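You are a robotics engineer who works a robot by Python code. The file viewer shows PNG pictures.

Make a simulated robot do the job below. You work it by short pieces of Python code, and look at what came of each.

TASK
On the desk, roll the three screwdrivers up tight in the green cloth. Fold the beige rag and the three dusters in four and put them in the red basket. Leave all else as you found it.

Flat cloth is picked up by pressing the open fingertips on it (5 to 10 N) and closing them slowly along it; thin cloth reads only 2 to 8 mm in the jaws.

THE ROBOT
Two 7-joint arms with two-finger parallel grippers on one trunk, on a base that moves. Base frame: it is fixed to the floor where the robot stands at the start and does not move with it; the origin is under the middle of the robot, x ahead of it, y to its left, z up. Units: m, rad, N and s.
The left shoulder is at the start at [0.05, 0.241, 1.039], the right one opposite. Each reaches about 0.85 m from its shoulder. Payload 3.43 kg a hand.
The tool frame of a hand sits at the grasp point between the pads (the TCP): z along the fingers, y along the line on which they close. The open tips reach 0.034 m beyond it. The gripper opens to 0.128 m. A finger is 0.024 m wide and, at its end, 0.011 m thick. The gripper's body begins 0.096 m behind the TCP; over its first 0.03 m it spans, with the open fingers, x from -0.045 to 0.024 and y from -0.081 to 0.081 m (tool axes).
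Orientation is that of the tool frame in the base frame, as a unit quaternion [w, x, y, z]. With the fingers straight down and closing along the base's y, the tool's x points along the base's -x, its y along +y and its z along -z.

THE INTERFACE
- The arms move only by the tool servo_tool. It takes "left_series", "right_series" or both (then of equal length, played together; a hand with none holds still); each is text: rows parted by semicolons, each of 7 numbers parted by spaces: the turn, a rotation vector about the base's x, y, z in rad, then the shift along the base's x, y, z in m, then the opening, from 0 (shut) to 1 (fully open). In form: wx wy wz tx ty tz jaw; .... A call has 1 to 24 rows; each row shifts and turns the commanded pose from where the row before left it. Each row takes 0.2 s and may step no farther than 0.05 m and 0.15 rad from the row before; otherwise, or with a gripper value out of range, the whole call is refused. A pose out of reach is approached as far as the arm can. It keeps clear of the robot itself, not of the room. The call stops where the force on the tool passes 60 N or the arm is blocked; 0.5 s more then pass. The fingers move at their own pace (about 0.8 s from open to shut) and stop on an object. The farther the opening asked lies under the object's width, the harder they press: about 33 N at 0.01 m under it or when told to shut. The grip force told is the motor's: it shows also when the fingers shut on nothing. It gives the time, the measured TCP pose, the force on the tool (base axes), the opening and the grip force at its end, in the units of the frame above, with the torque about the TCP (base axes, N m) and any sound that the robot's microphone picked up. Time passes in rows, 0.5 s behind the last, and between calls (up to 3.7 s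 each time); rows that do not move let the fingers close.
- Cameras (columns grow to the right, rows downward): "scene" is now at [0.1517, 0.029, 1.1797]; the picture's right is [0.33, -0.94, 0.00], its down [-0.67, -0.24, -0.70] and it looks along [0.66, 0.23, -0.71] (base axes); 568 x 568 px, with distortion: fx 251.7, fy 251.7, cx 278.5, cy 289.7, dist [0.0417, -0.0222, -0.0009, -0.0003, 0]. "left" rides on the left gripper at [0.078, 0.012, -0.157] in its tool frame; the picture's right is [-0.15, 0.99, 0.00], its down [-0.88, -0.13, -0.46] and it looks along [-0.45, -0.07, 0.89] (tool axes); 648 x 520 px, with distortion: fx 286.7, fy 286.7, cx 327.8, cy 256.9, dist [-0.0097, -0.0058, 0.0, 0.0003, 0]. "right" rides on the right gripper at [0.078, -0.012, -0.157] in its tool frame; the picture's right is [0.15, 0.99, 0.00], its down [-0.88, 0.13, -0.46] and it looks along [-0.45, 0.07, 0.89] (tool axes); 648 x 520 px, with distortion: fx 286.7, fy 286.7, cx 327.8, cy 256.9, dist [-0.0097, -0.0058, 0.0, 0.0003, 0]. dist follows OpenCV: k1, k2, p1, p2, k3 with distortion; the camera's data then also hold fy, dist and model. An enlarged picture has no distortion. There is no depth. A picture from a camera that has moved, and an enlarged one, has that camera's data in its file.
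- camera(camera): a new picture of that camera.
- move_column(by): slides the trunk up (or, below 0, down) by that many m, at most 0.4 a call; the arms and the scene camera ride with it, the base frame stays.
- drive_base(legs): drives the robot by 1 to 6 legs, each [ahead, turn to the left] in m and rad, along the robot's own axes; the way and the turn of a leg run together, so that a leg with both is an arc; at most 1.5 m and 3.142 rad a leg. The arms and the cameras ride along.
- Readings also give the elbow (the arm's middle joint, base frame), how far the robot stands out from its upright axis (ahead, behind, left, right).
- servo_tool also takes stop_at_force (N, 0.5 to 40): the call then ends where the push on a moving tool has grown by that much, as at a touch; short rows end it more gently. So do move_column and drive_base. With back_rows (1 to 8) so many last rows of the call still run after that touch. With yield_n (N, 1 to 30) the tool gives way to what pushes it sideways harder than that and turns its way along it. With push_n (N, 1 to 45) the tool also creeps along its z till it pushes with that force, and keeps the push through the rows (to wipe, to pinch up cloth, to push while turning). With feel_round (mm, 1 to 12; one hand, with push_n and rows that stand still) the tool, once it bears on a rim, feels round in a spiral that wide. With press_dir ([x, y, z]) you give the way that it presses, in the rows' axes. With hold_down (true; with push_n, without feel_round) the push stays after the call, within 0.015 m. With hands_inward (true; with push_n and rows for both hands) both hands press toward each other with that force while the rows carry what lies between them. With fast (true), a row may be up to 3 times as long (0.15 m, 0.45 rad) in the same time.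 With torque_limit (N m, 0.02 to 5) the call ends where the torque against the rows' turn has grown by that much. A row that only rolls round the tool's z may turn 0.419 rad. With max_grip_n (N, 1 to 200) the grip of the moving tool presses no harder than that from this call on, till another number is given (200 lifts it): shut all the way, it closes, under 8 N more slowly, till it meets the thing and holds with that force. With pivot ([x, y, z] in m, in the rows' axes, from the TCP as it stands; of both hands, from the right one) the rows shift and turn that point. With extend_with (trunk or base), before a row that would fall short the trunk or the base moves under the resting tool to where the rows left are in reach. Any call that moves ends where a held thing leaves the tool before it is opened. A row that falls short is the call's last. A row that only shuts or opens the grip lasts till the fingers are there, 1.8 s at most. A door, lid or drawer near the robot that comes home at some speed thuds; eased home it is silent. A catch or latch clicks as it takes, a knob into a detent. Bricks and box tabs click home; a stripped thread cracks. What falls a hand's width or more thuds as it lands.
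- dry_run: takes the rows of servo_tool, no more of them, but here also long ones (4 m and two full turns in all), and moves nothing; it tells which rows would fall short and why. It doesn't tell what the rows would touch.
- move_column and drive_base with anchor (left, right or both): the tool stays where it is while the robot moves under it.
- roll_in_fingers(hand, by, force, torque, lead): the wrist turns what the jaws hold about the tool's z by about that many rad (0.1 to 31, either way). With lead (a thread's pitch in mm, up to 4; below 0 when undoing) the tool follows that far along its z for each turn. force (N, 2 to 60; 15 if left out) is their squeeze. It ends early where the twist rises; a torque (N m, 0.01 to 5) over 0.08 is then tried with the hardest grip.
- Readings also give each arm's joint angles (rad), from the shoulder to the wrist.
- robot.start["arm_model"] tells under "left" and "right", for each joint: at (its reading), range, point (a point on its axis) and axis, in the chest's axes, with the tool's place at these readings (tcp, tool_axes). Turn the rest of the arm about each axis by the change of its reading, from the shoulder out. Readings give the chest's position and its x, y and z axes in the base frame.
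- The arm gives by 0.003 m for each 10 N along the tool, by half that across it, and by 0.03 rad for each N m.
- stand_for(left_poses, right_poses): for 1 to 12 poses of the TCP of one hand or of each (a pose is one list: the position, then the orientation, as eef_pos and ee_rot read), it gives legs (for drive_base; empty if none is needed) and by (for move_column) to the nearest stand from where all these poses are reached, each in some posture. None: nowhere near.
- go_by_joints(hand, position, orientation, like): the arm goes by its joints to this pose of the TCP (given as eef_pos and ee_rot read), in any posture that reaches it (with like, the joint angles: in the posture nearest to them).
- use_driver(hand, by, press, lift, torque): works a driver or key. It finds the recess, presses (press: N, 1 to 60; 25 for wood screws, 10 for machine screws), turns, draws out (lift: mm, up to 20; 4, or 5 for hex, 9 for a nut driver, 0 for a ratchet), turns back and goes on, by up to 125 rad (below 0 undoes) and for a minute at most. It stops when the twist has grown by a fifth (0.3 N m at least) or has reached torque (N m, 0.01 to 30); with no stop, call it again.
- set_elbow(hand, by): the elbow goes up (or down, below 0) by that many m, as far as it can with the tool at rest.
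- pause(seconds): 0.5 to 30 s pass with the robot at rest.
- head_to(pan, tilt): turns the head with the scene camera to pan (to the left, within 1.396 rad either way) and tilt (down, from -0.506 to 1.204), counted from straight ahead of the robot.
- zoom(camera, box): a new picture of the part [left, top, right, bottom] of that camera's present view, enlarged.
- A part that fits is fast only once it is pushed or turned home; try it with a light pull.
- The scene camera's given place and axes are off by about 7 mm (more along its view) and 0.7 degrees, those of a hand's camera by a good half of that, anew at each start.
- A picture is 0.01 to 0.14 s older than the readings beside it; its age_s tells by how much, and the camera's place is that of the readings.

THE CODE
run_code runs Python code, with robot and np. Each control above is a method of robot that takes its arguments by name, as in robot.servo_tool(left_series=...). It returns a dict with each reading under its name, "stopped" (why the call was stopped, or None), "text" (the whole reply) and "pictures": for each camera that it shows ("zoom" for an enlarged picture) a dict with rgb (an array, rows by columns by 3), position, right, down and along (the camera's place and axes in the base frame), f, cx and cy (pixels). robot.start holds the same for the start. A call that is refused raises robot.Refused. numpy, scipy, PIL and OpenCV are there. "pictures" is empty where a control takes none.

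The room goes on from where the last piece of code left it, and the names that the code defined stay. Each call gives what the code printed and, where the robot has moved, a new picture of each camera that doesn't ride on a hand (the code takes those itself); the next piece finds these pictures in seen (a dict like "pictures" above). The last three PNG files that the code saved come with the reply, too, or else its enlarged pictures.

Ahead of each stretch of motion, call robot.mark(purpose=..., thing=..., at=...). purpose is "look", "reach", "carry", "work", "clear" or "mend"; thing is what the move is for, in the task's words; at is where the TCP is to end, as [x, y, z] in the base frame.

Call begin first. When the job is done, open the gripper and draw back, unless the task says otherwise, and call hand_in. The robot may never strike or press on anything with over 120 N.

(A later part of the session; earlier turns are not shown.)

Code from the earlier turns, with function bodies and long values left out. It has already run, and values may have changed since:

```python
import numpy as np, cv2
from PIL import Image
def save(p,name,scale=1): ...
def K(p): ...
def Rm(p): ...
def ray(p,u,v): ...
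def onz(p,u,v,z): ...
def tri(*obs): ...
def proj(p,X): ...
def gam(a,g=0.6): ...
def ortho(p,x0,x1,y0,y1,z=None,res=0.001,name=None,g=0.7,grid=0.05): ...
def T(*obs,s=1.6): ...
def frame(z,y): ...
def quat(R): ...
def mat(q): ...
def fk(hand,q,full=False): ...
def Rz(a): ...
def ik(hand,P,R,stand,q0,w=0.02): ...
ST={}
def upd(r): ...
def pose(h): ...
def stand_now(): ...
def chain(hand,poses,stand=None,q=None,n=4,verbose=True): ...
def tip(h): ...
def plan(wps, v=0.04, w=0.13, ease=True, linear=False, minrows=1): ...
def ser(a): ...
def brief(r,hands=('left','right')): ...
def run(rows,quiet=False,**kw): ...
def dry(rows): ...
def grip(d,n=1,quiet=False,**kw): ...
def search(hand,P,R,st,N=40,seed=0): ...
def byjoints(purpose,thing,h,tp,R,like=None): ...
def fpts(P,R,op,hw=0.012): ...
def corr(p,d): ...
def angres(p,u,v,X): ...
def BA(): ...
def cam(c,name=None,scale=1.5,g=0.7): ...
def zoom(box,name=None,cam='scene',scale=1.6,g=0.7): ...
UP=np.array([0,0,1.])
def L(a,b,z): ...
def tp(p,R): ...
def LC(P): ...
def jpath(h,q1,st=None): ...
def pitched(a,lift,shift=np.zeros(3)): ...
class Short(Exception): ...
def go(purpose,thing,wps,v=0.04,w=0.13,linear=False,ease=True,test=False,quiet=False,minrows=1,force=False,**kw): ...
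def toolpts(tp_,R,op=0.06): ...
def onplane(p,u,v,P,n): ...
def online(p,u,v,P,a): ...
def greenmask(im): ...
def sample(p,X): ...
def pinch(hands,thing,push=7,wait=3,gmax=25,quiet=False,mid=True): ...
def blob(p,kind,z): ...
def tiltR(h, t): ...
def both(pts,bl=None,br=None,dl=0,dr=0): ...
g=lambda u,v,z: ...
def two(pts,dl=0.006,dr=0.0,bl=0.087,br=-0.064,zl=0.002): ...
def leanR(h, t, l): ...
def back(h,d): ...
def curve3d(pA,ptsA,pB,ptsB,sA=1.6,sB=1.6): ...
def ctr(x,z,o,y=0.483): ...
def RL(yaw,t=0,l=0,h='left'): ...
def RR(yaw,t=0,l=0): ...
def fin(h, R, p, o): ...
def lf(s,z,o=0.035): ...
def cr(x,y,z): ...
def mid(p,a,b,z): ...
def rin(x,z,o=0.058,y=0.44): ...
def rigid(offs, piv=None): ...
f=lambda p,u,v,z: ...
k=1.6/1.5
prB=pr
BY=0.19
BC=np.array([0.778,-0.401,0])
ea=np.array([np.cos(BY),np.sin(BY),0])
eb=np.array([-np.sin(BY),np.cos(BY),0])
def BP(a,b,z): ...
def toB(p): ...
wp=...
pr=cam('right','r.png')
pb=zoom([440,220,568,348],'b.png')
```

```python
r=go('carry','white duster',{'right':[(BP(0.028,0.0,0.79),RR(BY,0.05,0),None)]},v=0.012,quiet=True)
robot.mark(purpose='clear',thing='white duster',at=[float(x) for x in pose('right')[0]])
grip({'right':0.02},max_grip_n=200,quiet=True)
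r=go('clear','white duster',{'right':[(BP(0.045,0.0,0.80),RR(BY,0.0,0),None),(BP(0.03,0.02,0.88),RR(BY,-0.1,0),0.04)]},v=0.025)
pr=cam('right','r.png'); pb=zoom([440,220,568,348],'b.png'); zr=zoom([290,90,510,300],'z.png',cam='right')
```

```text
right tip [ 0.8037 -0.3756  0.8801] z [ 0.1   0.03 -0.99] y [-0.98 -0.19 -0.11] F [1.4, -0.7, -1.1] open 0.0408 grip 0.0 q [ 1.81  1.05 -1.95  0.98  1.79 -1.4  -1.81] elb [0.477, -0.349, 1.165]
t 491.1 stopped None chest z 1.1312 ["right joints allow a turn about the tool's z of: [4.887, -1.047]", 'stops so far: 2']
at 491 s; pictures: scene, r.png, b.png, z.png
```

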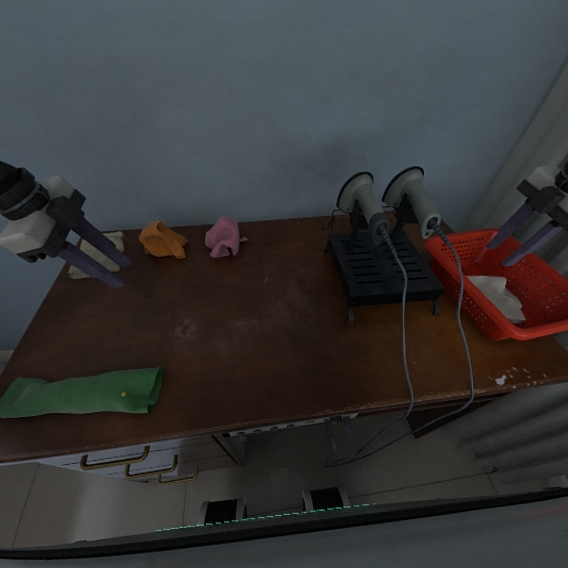

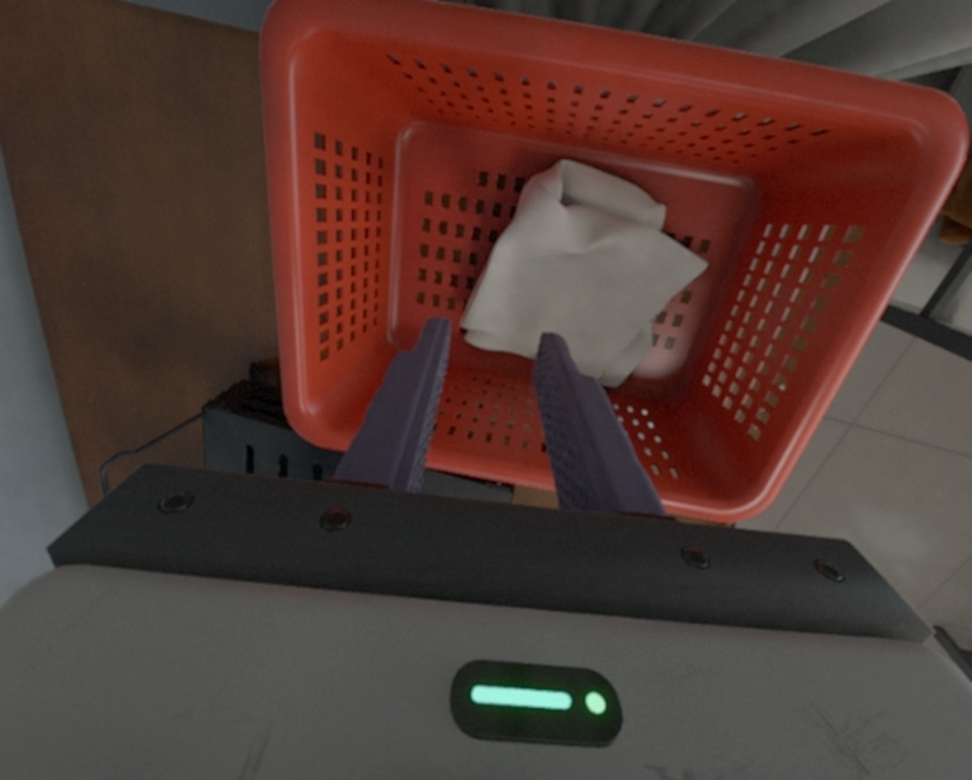

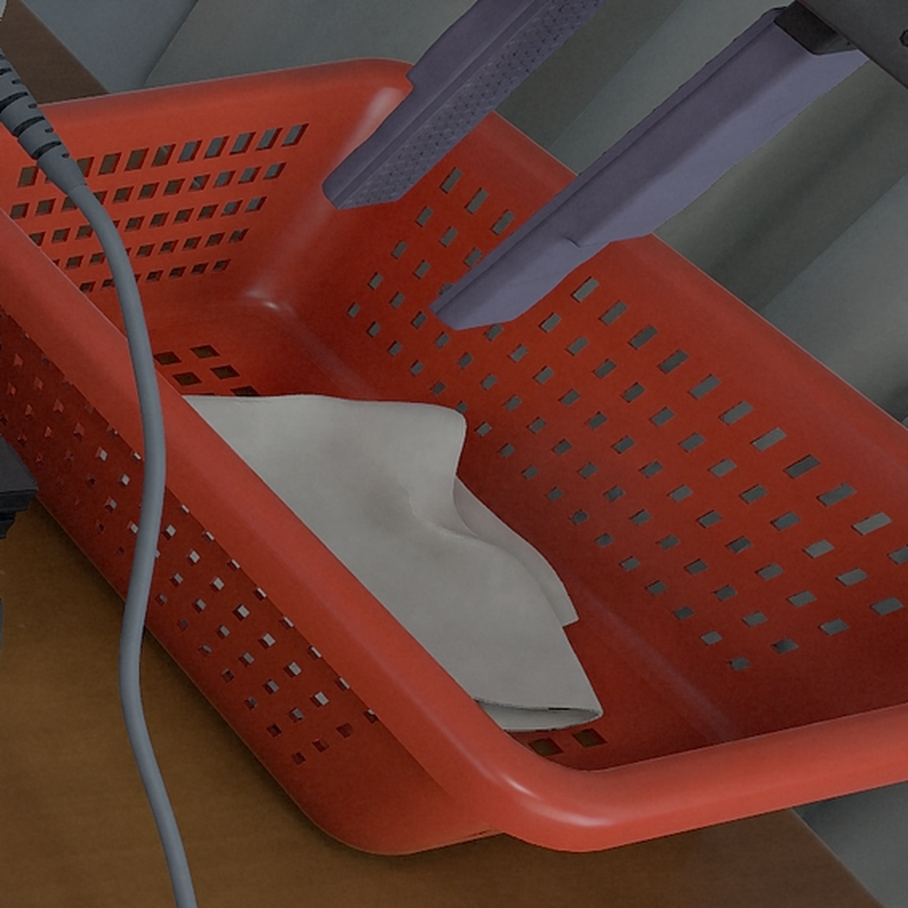

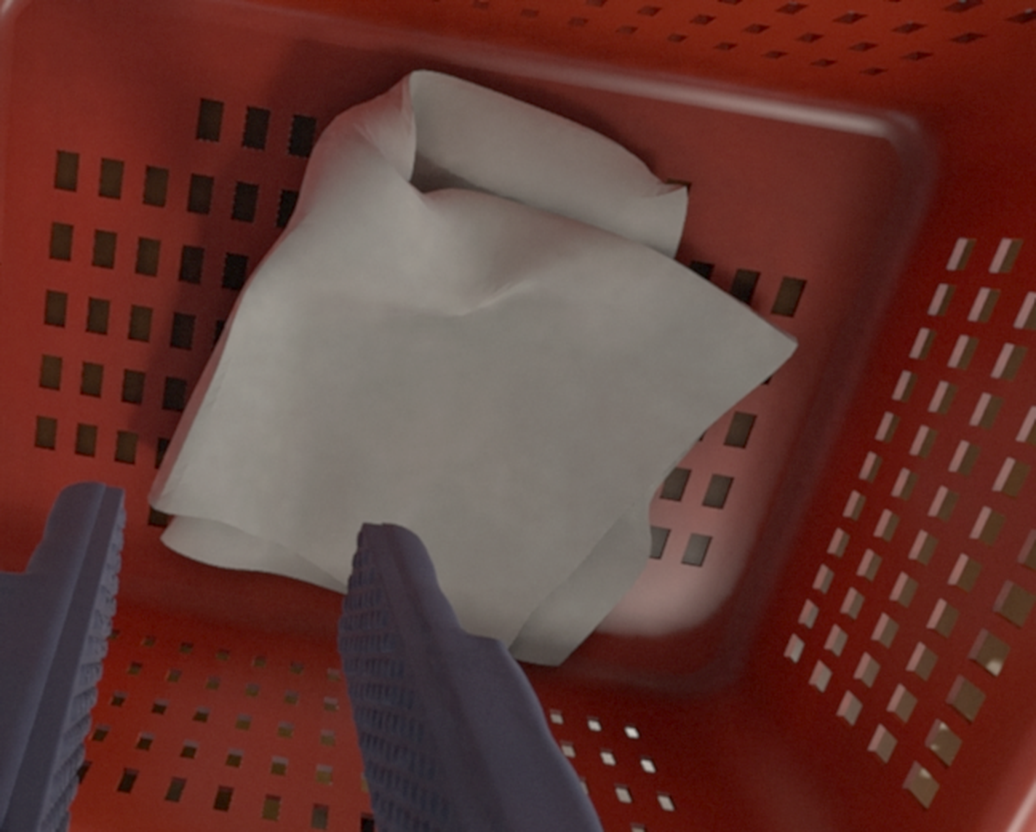

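```python
for n,a_,b_ in [('topfoldcorner',(603,714),(797,343)),('botfoldcorner',(579,620),(686,188)),('peak',(464,416),(410,150)),('peak2',(464,416),(365,125)),('kink',(452,490),(413,182)),('dimple',(440,528),(470,312))]:
    x,e=T((pb,*a_),(zr,*b_)); print(n,toB(x),e)
def orthoB(p,z=0.78,name='o.png',res=0.0004):
    A,B=np.meshgrid(np.arange(0.16,-0.16,-res),np.arange(0.12,-0.12,-res),indexing='ij')
    P=BC+A.reshape(-1,1)*ea+B.reshape(-1,1)*eb+z*UP
    uv=np.asarray(proj(p,P),np.float32).reshape(*A.shape,2)
    im=gam(cv2.remap(p['rgb'].astype(np.uint8),uv[...,0],uv[...,1],cv2.INTER_CUBIC),0.7).copy()
    for a in np.arange(-0.15,0.16,0.05):
        r_=int((0.16-a)/res); cv2.line(im,(0,r_),(im.shape[1],r_),(200,200,200),1); cv2.putText(im,'%.2f'%a,(2,r_-2),0,0.4,(255,255,0),1)
    for b in np.arange(-0.1,0.11,0.05):
        c_=int((0.12-b)/res); cv2.line(im,(c_,0),(c_,im.shape[0]),(200,200,200),1); cv2.putText(im,'%.2f'%b,(c_+2,12),0,0.4,(255,255,0),1)
    Image.fromarray(im).save(name)
orthoB(pr)
```

```text
topfoldcorner [-0.0923 -0.0223  0.7778] [0.0002, 0.0002]
botfoldcorner [-0.0567 -0.0517  0.7735] [0.0002, 0.0002]
peak [ 0.0123 -0.0495  0.8018] [0.0028, 0.0028]
peak2 [ 0.0191 -0.0546  0.7969] [0.0012, 0.0012]
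kink [ 0.003  -0.0454  0.7791] [0.004, 0.004]
dimple [-0.0155 -0.0191  0.7857] [0.0031, 0.0031]
at 491 s; pictures: o.png
```

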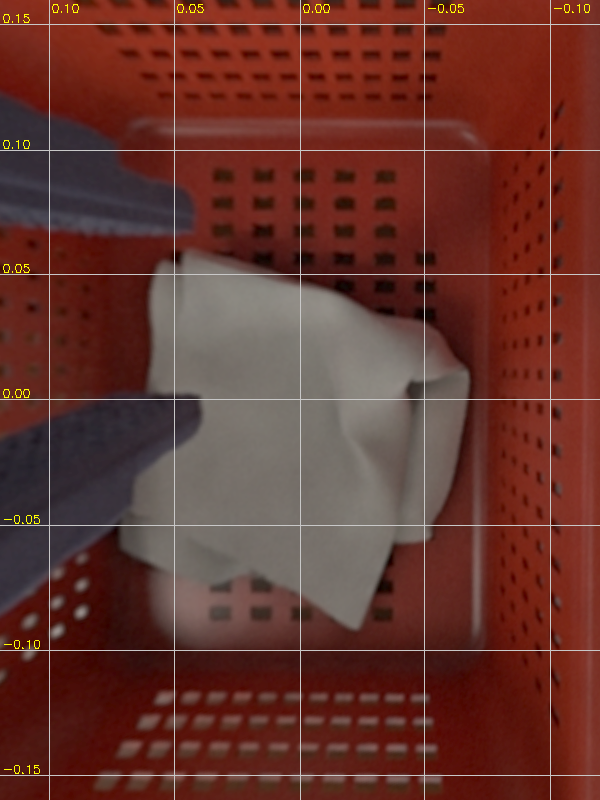

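```python
r=go('reach','white duster',{'right':[(BP(0.016,-0.04,0.83),RR(BY,0,0),0.0),(BP(0.014,-0.045,0.80),None,0.0)]},v=0.03,quiet=True)
r=go('work','white duster',{'right':[(BP(0.017,-0.046,0.766),None,0.0)]},v=0.01,stop_at_force=5)
zr=zoom([240,100,480,330],'z.png',cam='right')
```

```text
Traceback (most recent call last):
  File "code192", line 2, in <module>
    r=go('work','white duster',{'right':[(BP(0.017,-0.046,0.766),None,0.0)]},v=0.01,stop_at_force=5)
  File "code36", line 6, in go
    if 'short' in t and not force: raise Short(t)
                                   ^^^^^^^^^^^^^^
Short: right hand would fall short: row 1, 3 (row 1: the arm is stretched; short by 0.005 m and 0.0 rad; no clear posture reaches the last pose from here; it does with the base 0.1 m ahead and 0.0 to the left; it does with the tool turned by [-0.14, -0.209, 0.0] rad about the base axes; with extend_with the robot looks for a place from which the rows are in reach)
at 493 s; pictures: scene
```

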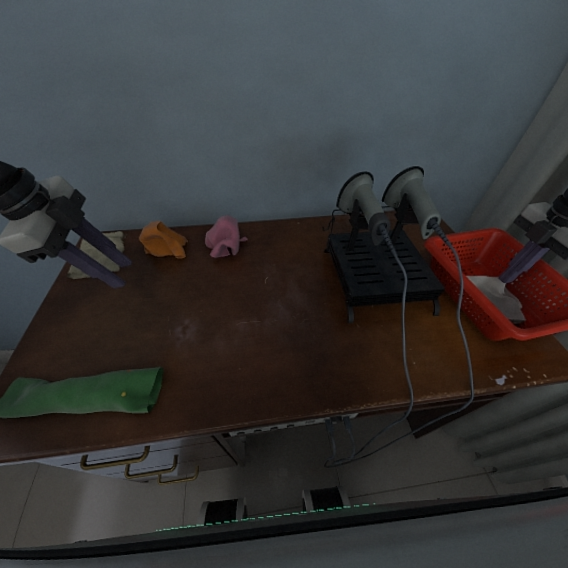

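```python
print(toB(tip('right')),ST['right_joint angles'])
r=go('work','white duster',{'right':[(BP(0.014,-0.046,0.788),RR(BY,-0.2,-0.05),0.0),(BP(0.017,-0.046,0.766),None,0.0)]},v=0.012,stop_at_force=5)
zr=zoom([240,100,480,330],'z.png',cam='right'); pb=zoom([440,220,568,348],'b.png')
```

```text
[ 0.0133 -0.0439  0.8002] [1.47, 0.716, -1.847, 0.14, 1.897, -1.445, -2.29]
right tip [ 0.8045 -0.4437  0.7691] z [ 0.2  -0.01 -0.98] y [-0.96 -0.2  -0.2 ] F [0.4, -1.5, 2.7] open 0.0 grip 25.7 q [ 1.52  1.07 -1.92  0.81  1.87 -1.08 -2.02] elb [0.475, -0.353, 1.116]
t 495.5 stopped stopped in row 5 (right hand): the force on the tool changed by as much as was asked; the commanded pose now lies on the row's line, as far along as the tool got chest z 1.1313 ["right joints allow a turn about the tool's z of: [5.061, -0.873]", 'stops so far: 2', "stopped in row 5 (right hand): the force on the tool changed by as much as was asked; the commanded pose now lies on the row's line, as far along as the tool got"]
at 496 s; pictures: scene, z.png, b.png
```

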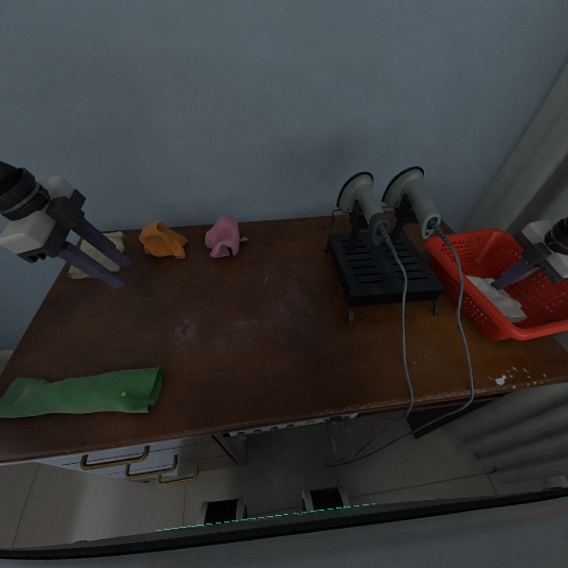

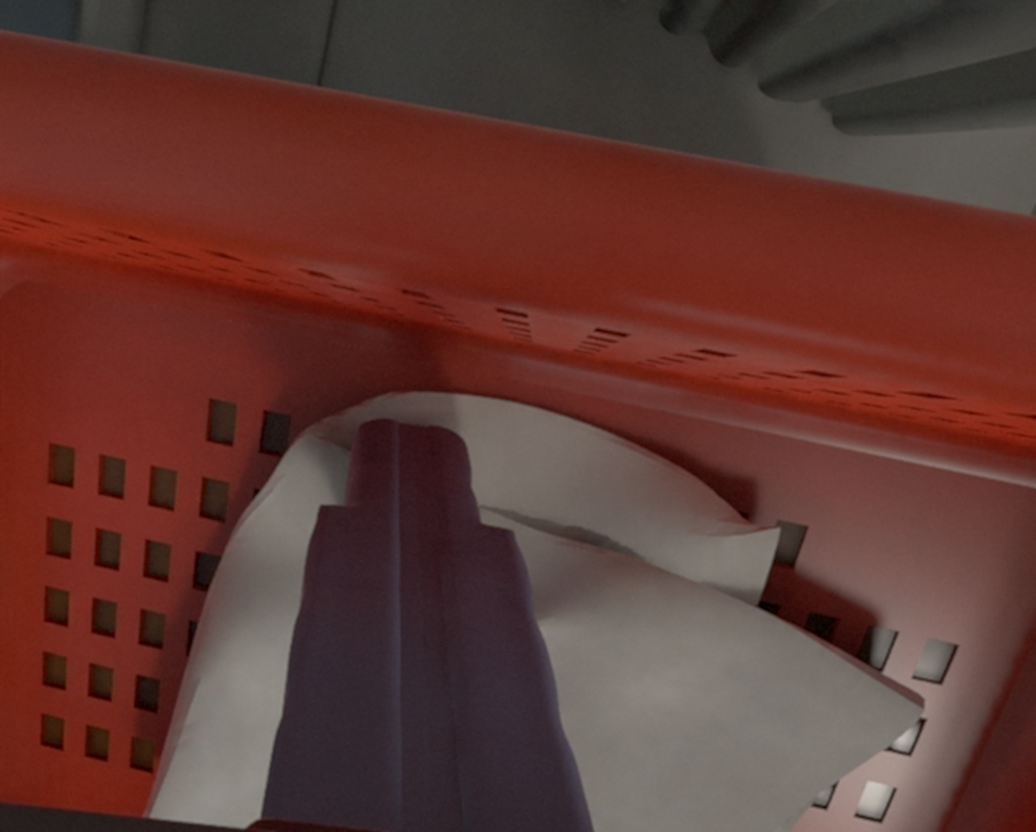

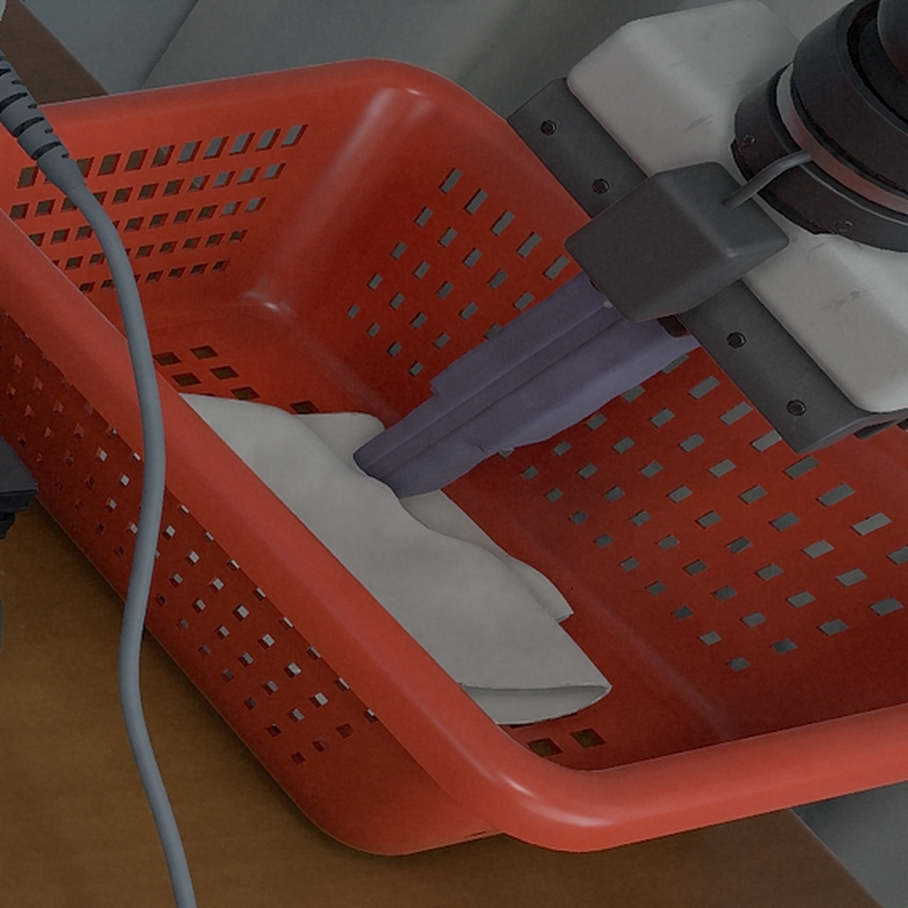

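```python
r=go('carry','white duster',{'right':[(BP(0.016,-0.046,0.7705),None,None),(BP(-0.007,-0.049,0.7707),None,None)]},v=0.01,quiet=True)
r=go('clear','white duster',{'right':[(BP(-0.008,-0.047,0.80),None,None),(BP(-0.02,0.0,0.93),RR(BY,-0.15,0),None)]},v=[0.02,0.04])
pr=cam('right','r.png'); pb=zoom([440,220,568,348],'b.png'); orthoB(pr)
```

```text
right tip [ 0.7579 -0.4041  0.9305] z [ 0.15  0.03 -0.99] y [-0.97 -0.19 -0.16] F [1.1, -0.2, -1.4] open 0.0 grip 25.3 q [ 1.93  1.26 -1.85  1.19  1.68 -1.52 -1.79] elb [0.419, -0.382, 1.166]
t 499.0 stopped None chest z 1.1313 ["right joints allow a turn about the tool's z of: [4.712, -1.222]", 'stops so far: 2']
at 499 s; pictures: scene, r.png, b.png, o.png
```

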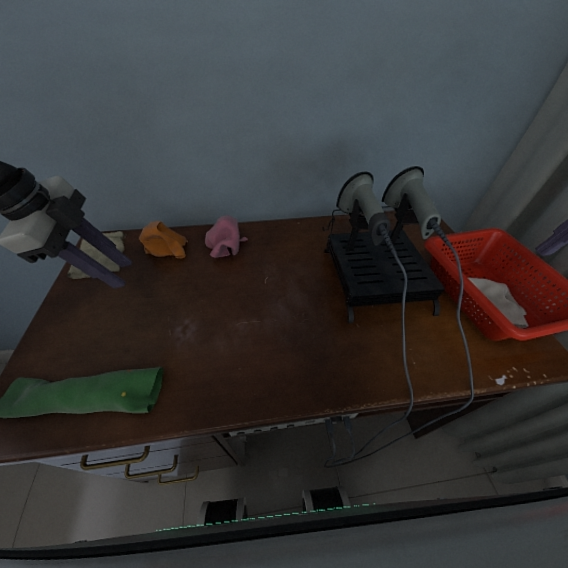

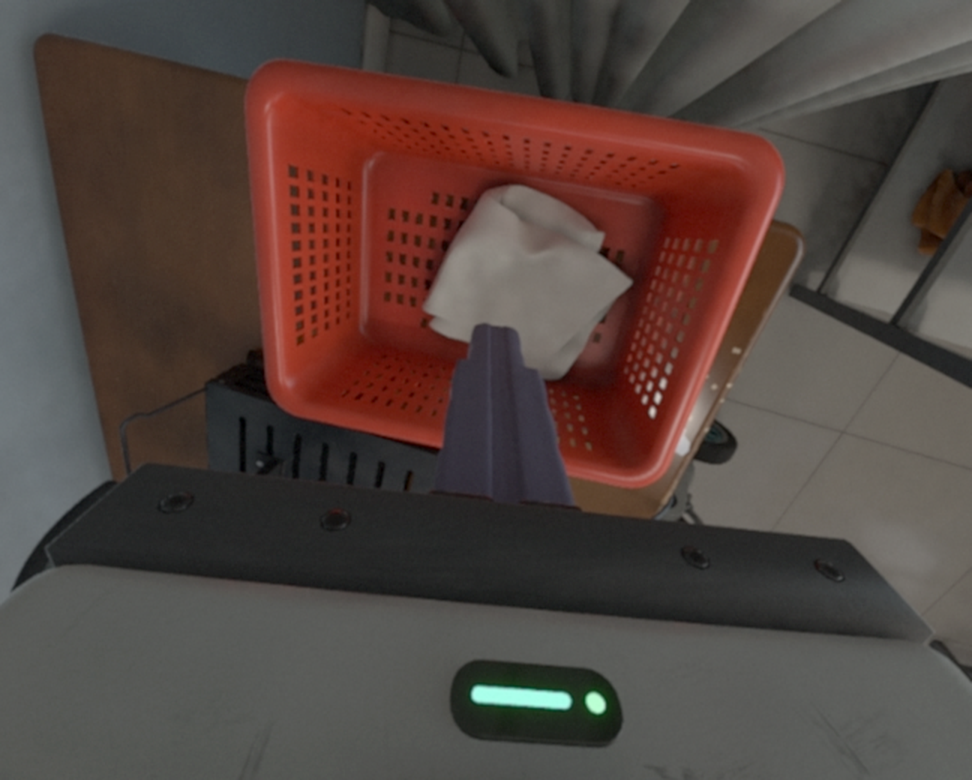

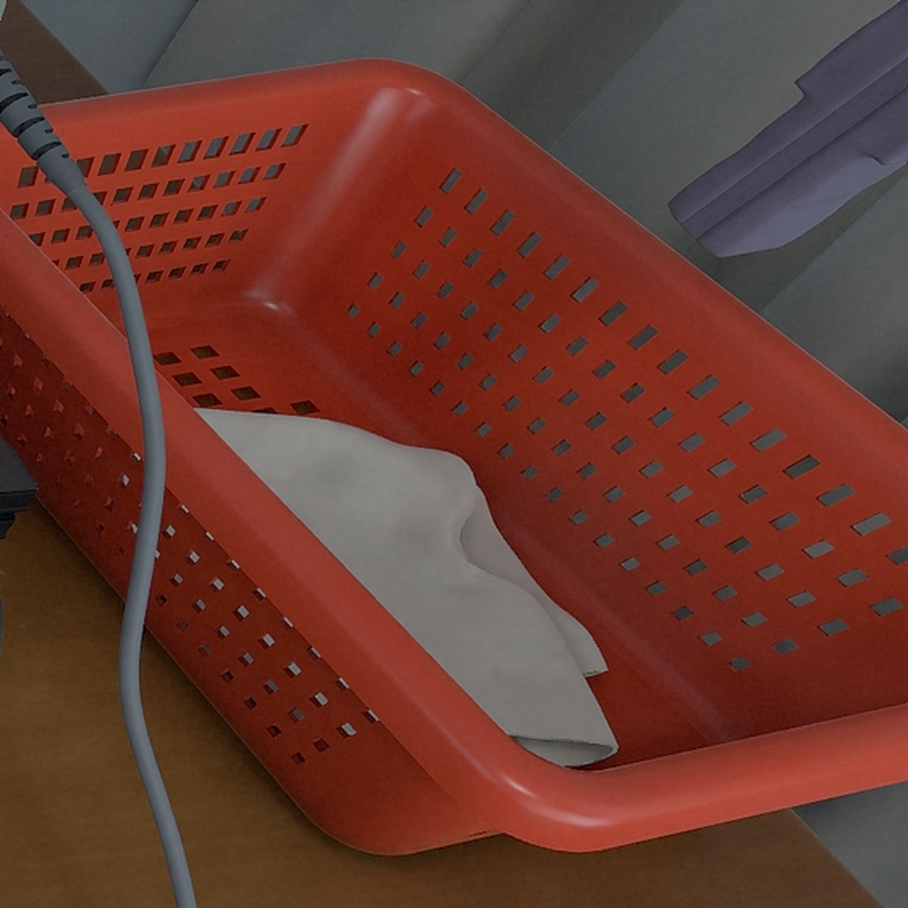

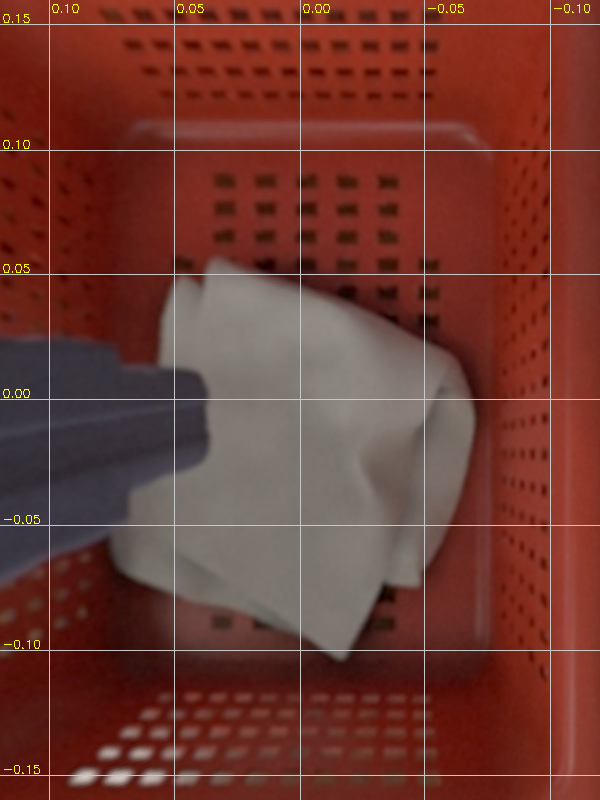

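```python
ps=zoom([195,205,260,270],'s.png'); zl=zoom([425,170,565,300],'l.png',cam='left'); ps3=zoom([130,207,195,272],'s2.png')
```

```text
at 499 s; pictures: s.png, l.png, s2.png
```

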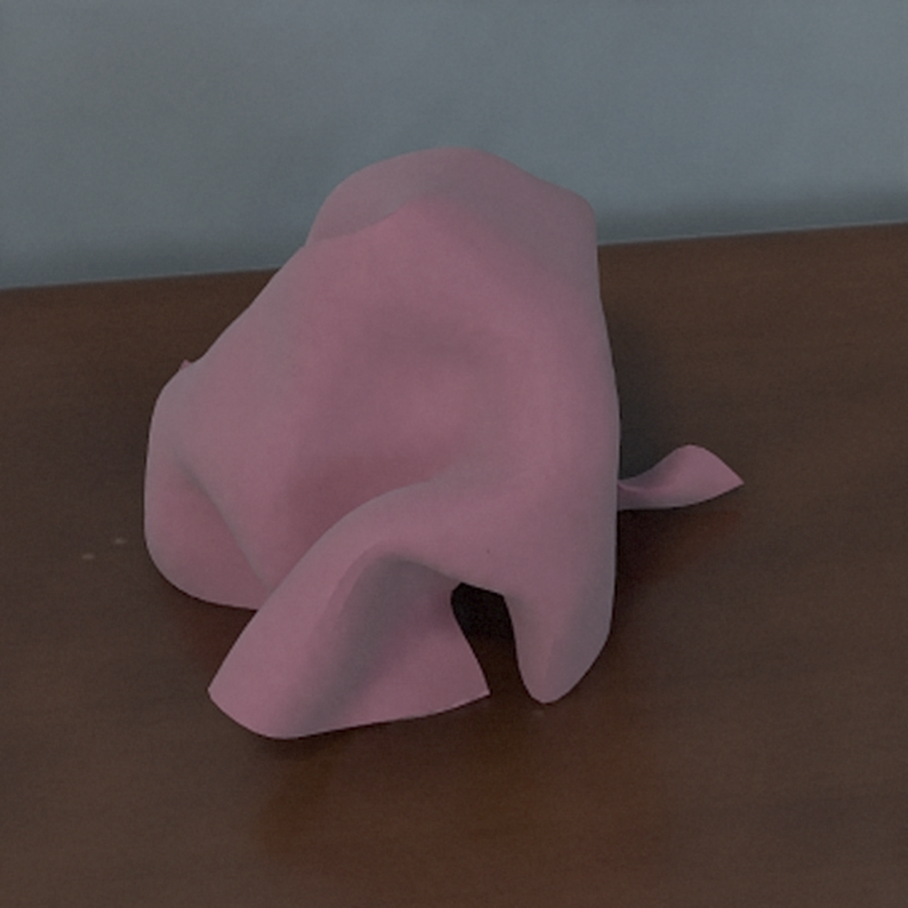

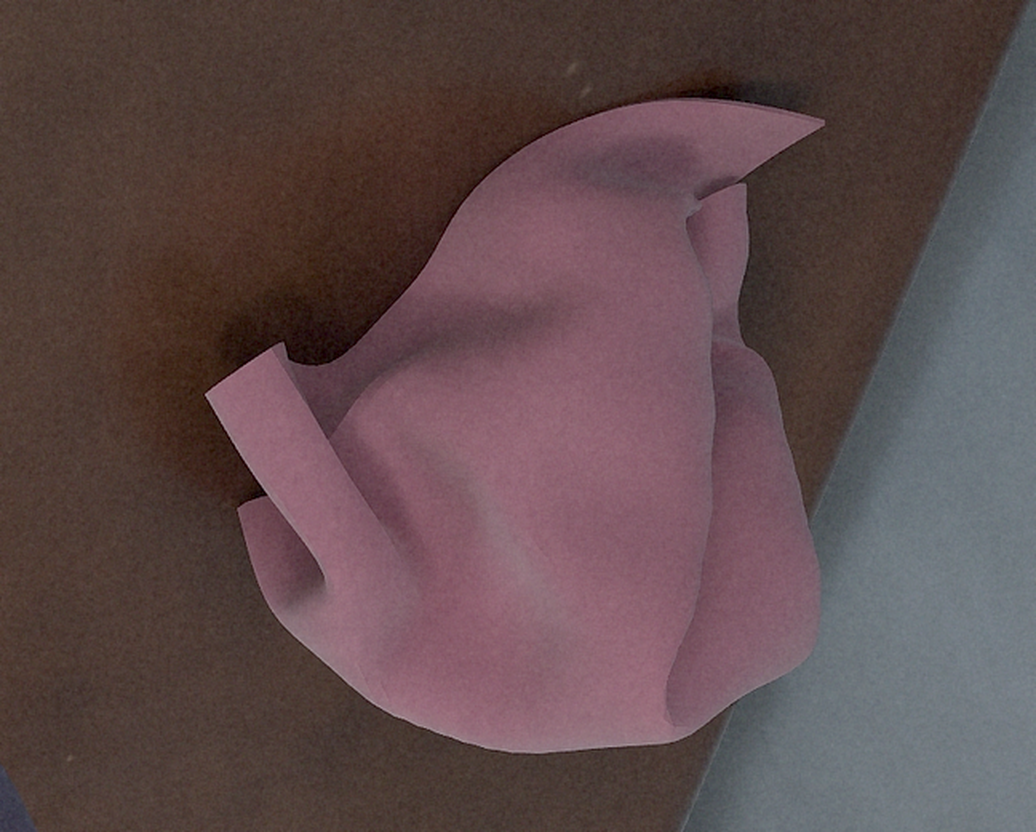

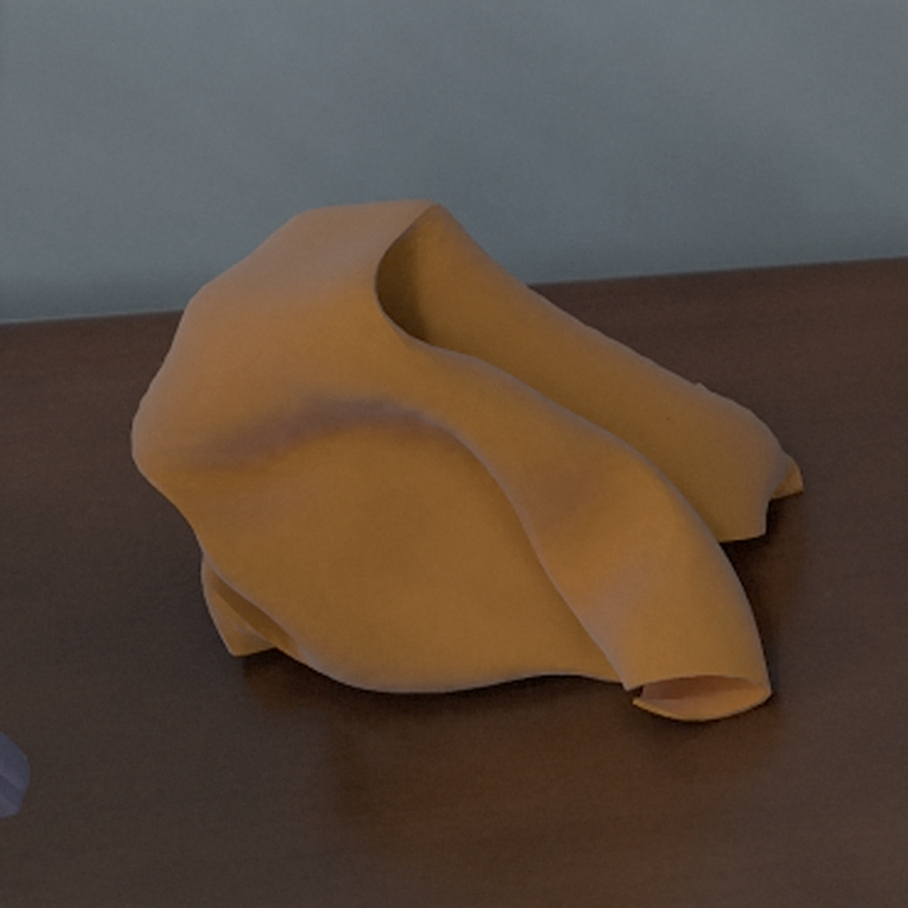

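```python
print('lobe end',T((ps,209,690),(zl,283,342)),T((ps,280,738),(zl,205,395)))
print('lobe2',T((ps,545,700),(zl,237,510)))
print('P3 on desk',f(ps,489,692,0.762),'P1 on desk',f(ps,743,484,0.762),f(ps,743,484,0.775))
print('P2',T((ps,185,360),(zl,825,122)))
# earlier right-camera picture with the pink corner in view
print(pr['position'],prB['position'])
for nm in ('zl','zr','pl'): print(nm,globals()[nm]['position'])
zo=zoom([440,5,625,180],'l.png',cam='left')
pS=cam('scene'); 
```

```text
lobe end (array([0.9433, 0.32  , 0.7794]), [0.0011, 0.0011]) (array([0.932 , 0.3049, 0.7749]), [0.0002, 0.0002])
lobe2 (array([0.9567, 0.2542, 0.7615]), [0.0, 0.0])
P3 on desk [0.9591 0.2663 0.762 ] P1 on desk [1.028 0.215 0.762] [1.0116 0.2132 0.775 ]
P2 (array([1.063 , 0.3438, 0.7729]), [0.0, 0.0])
[ 0.7539 -0.4795  1.1208] [ 0.7738 -0.475   1.1887]
zl [0.7373 0.5588 1.0618]
zr [ 0.7913 -0.5114  0.9618]
pl [0.7374 0.5597 1.062 ]
at 499 s; pictures: l.png
```

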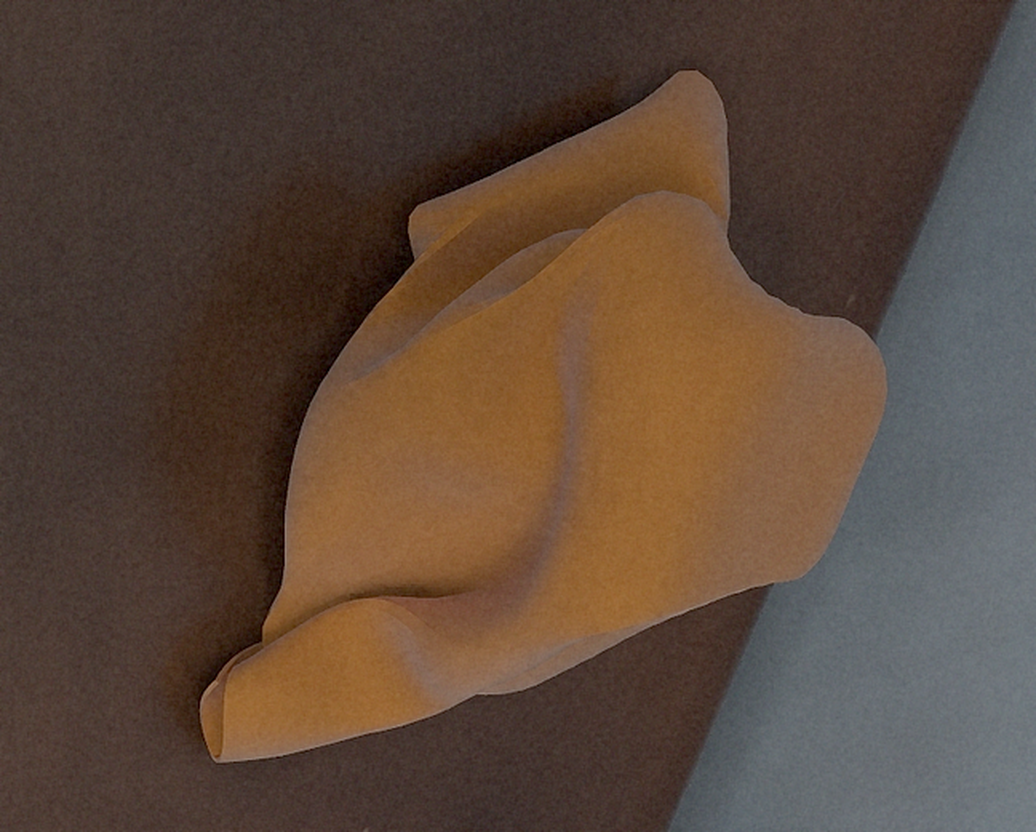

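```python
Rg=RL(0.9,0,0.6); G=np.array([0.951,0.299,0.772])
wp={'left':[([0.78,0.42,0.895],RL(0.2,-0.1,0.33),0.045),([0.82,0.39,0.88],RL(0.5,-0.05,0.45),0.05),([0.86,0.36,0.865],RL(0.75,0,0.55),0.05),(G-0.075*Rg[:,2],Rg,0.05)],
    'right':[([0.66,-0.37,1.02],RR(0.1,-0.05,0.05),0.01),([0.60,-0.18,1.04],RR(0,0,0.2),0.03),([0.61,0.0,1.03],RR(-0.15,0,0.5),0.04),([0.66,0.11,1.01],RR(-0.3,0,0.8),0.04)]}
if go('reach','pink duster',wp,test=True): r=go('reach','pink duster',wp)
zl=zoom([200,90,460,320],'l.png',cam='left'); pr=cam('right','r.png')
```

```text
18 rows every row is in reach
left tip [0.9179 0.3252 0.8346] z [ 0.44 -0.36 -0.83] y [ 0.63  0.78 -0.01] F [1.5, 1.4, -0.7] open 0.0503 grip 0.1 q [ 1.39  0.56 -1.49  1.12  1.58 -0.91 -0.23] elb [0.528, 0.546, 1.084]
right tip [0.6606 0.1098 1.01  ] z [ 0.21  0.69 -0.69] y [-0.95  0.3   0.  ] F [1.7, -0.4, -1.0] open 0.041 grip 0.1 q [ 1.96  1.04 -1.78  2.19  1.9  -0.77 -0.12] elb [0.473, -0.347, 1.194]
t 503.6 stopped None chest z 1.1315 ["left joints allow a turn about the tool's z of: [2.793, -3.142]", "right joints allow a turn about the tool's z of: [3.665, -2.793]", 'stops so far: 2']
at 504 s; pictures: scene, l.png, r.png
```

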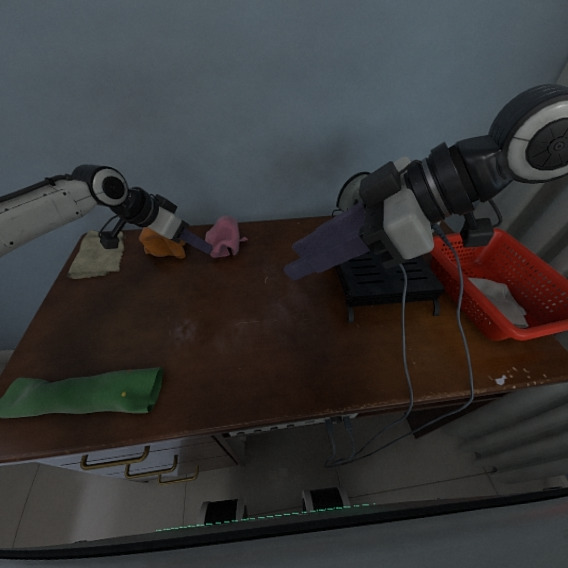

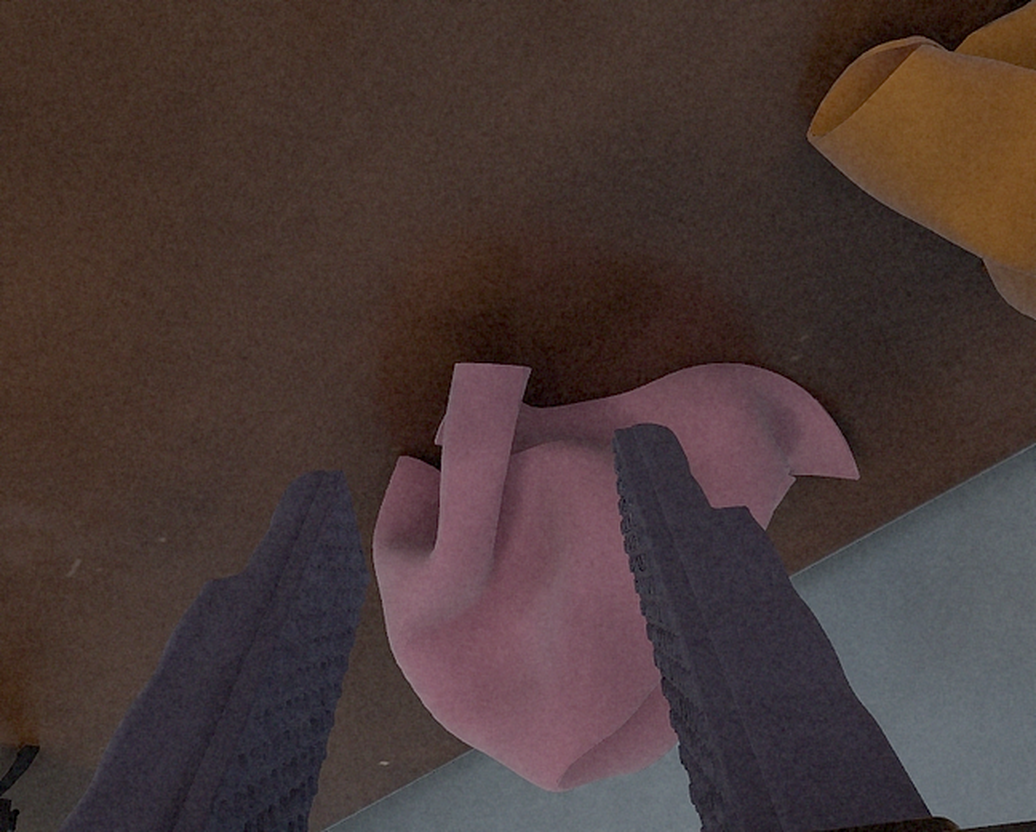

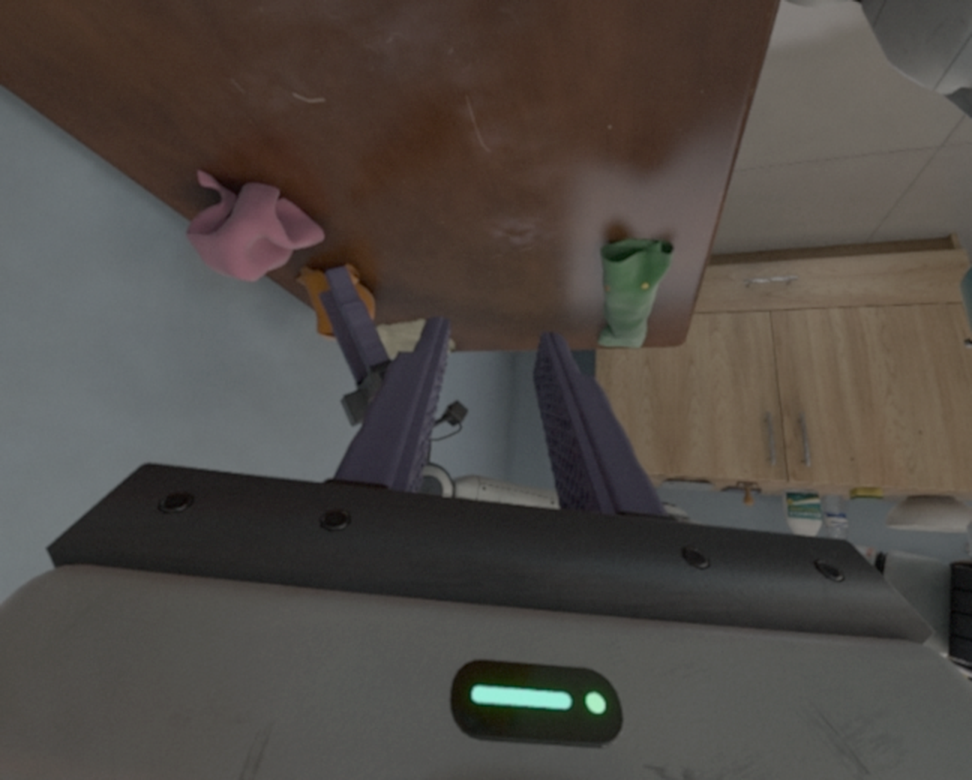

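```python
r=go('reach','pink duster',{'left':[(G+[-0.002,0.001,0.001],None,0.04)]},v=0.025,quiet=True)
robot.mark(purpose='work',thing='pink duster',at=[float(x) for x in pose('left')[0]])
grip({'left':0},max_grip_n=12)
if ST['left_opening']>0.0008:
    r=go('carry','pink duster',{'left':[([0.925,0.305,0.85],RL(0.9,0,0.55),None),([0.82,0.32,1.02],RL(0.7,0,0.3),None),([0.71,0.32,1.12],RL(0.6,0,0.05),None)]},v=0.04)
ps=zoom([110,100,340,370],'s.png'); pr=cam('right','r.png'); pl=cam('left','l.png')
```

```text
left tip [0.9485 0.3005 0.7735] z [ 0.44 -0.35 -0.83] y [ 0.62  0.78 -0.  ] F [0.3, 0.5, -0.9] open 0.0122 grip 9.5 q [ 1.29  0.35 -1.45  0.79  1.59 -0.84 -0.4 ] elb [0.549, 0.487, 1.051]
t 507.5 stopped None chest z 1.1315 ["left joints allow a turn about the tool's z of: [2.618, -3.316]", 'stops so far: 2']
left tip [0.7098 0.32   1.1197] z [ 0.03 -0.04 -1.  ] y [0.83 0.56 0.  ] F [0.5, 0.9, -1.0] open 0.0117 grip 10.4 q [ 2.12  0.5  -1.58  1.32  2.   -1.87 -0.14] elb [0.501, 0.526, 1.278]
t 510.6 stopped None chest z 1.1316 ["left joints allow a turn about the tool's z of: [2.793, -3.491]", 'stops so far: 2']
at 512 s; pictures: scene, s.png, r.png, l.png
```

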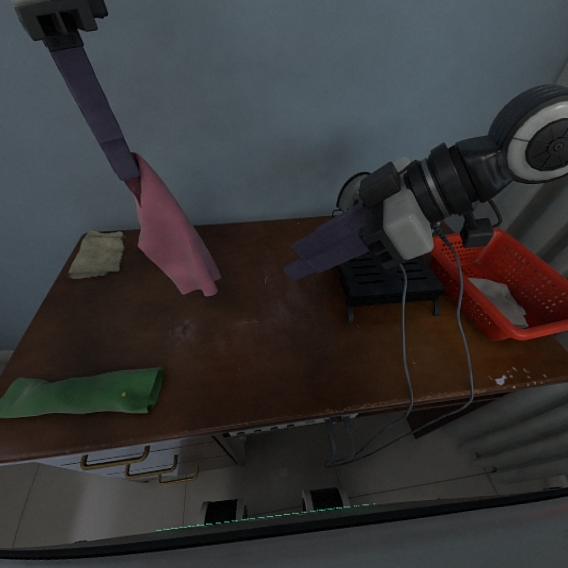

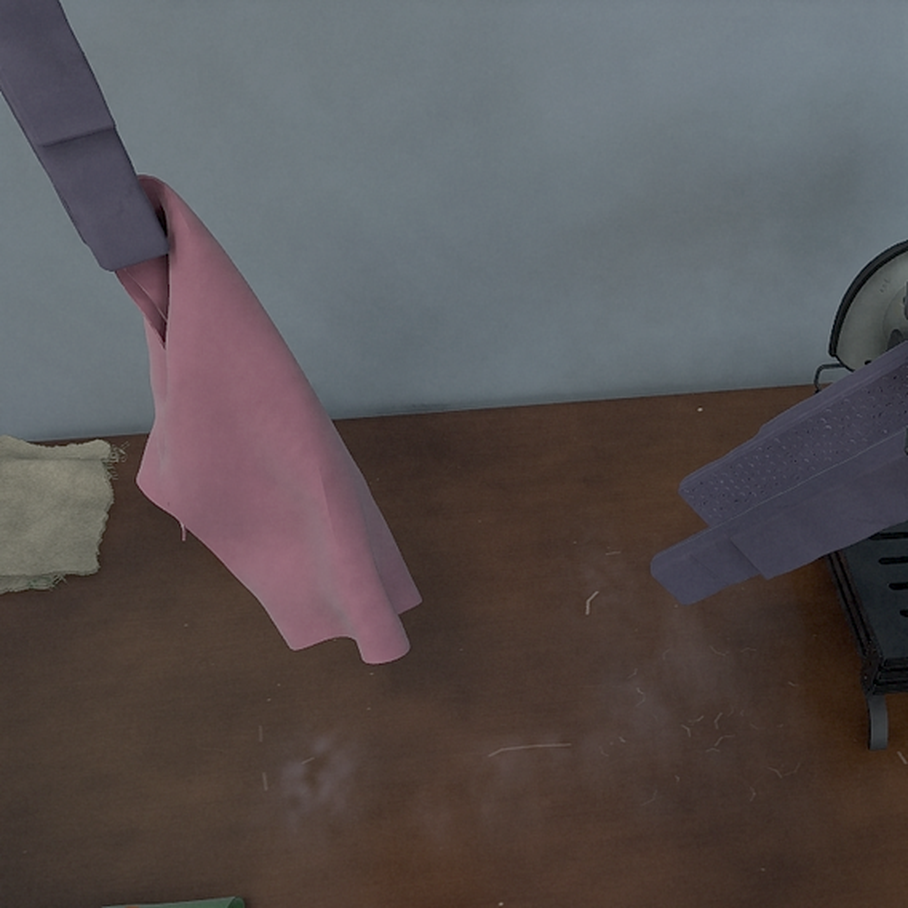

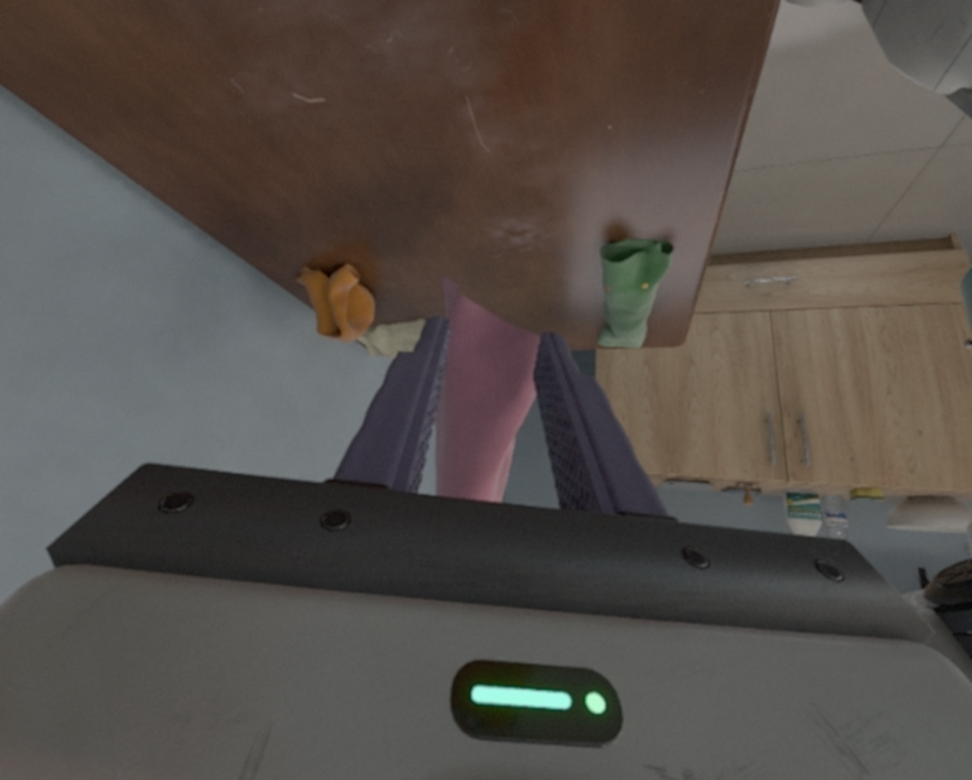

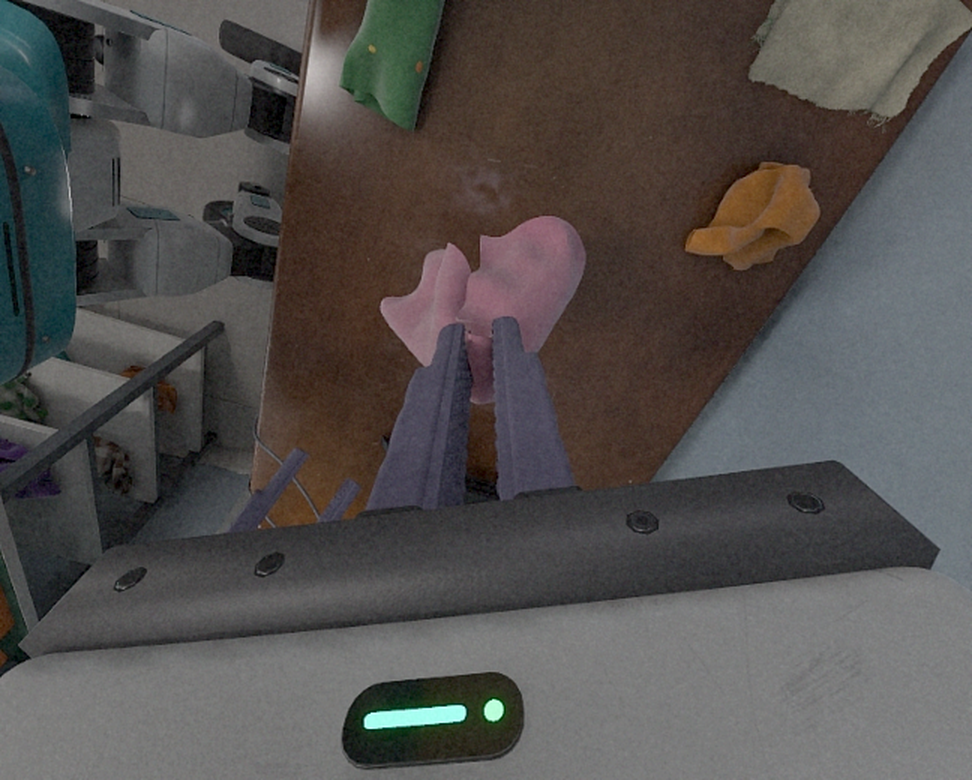

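```python
ps=zoom([120,190,240,310],'s.png'); zl=zoom([235,125,415,285],'l.png',cam='left'); zr=zoom([250,160,410,340],'r.png',cam='right')
```

```text
at 514 s; pictures: s.png, l.png, r.png
```

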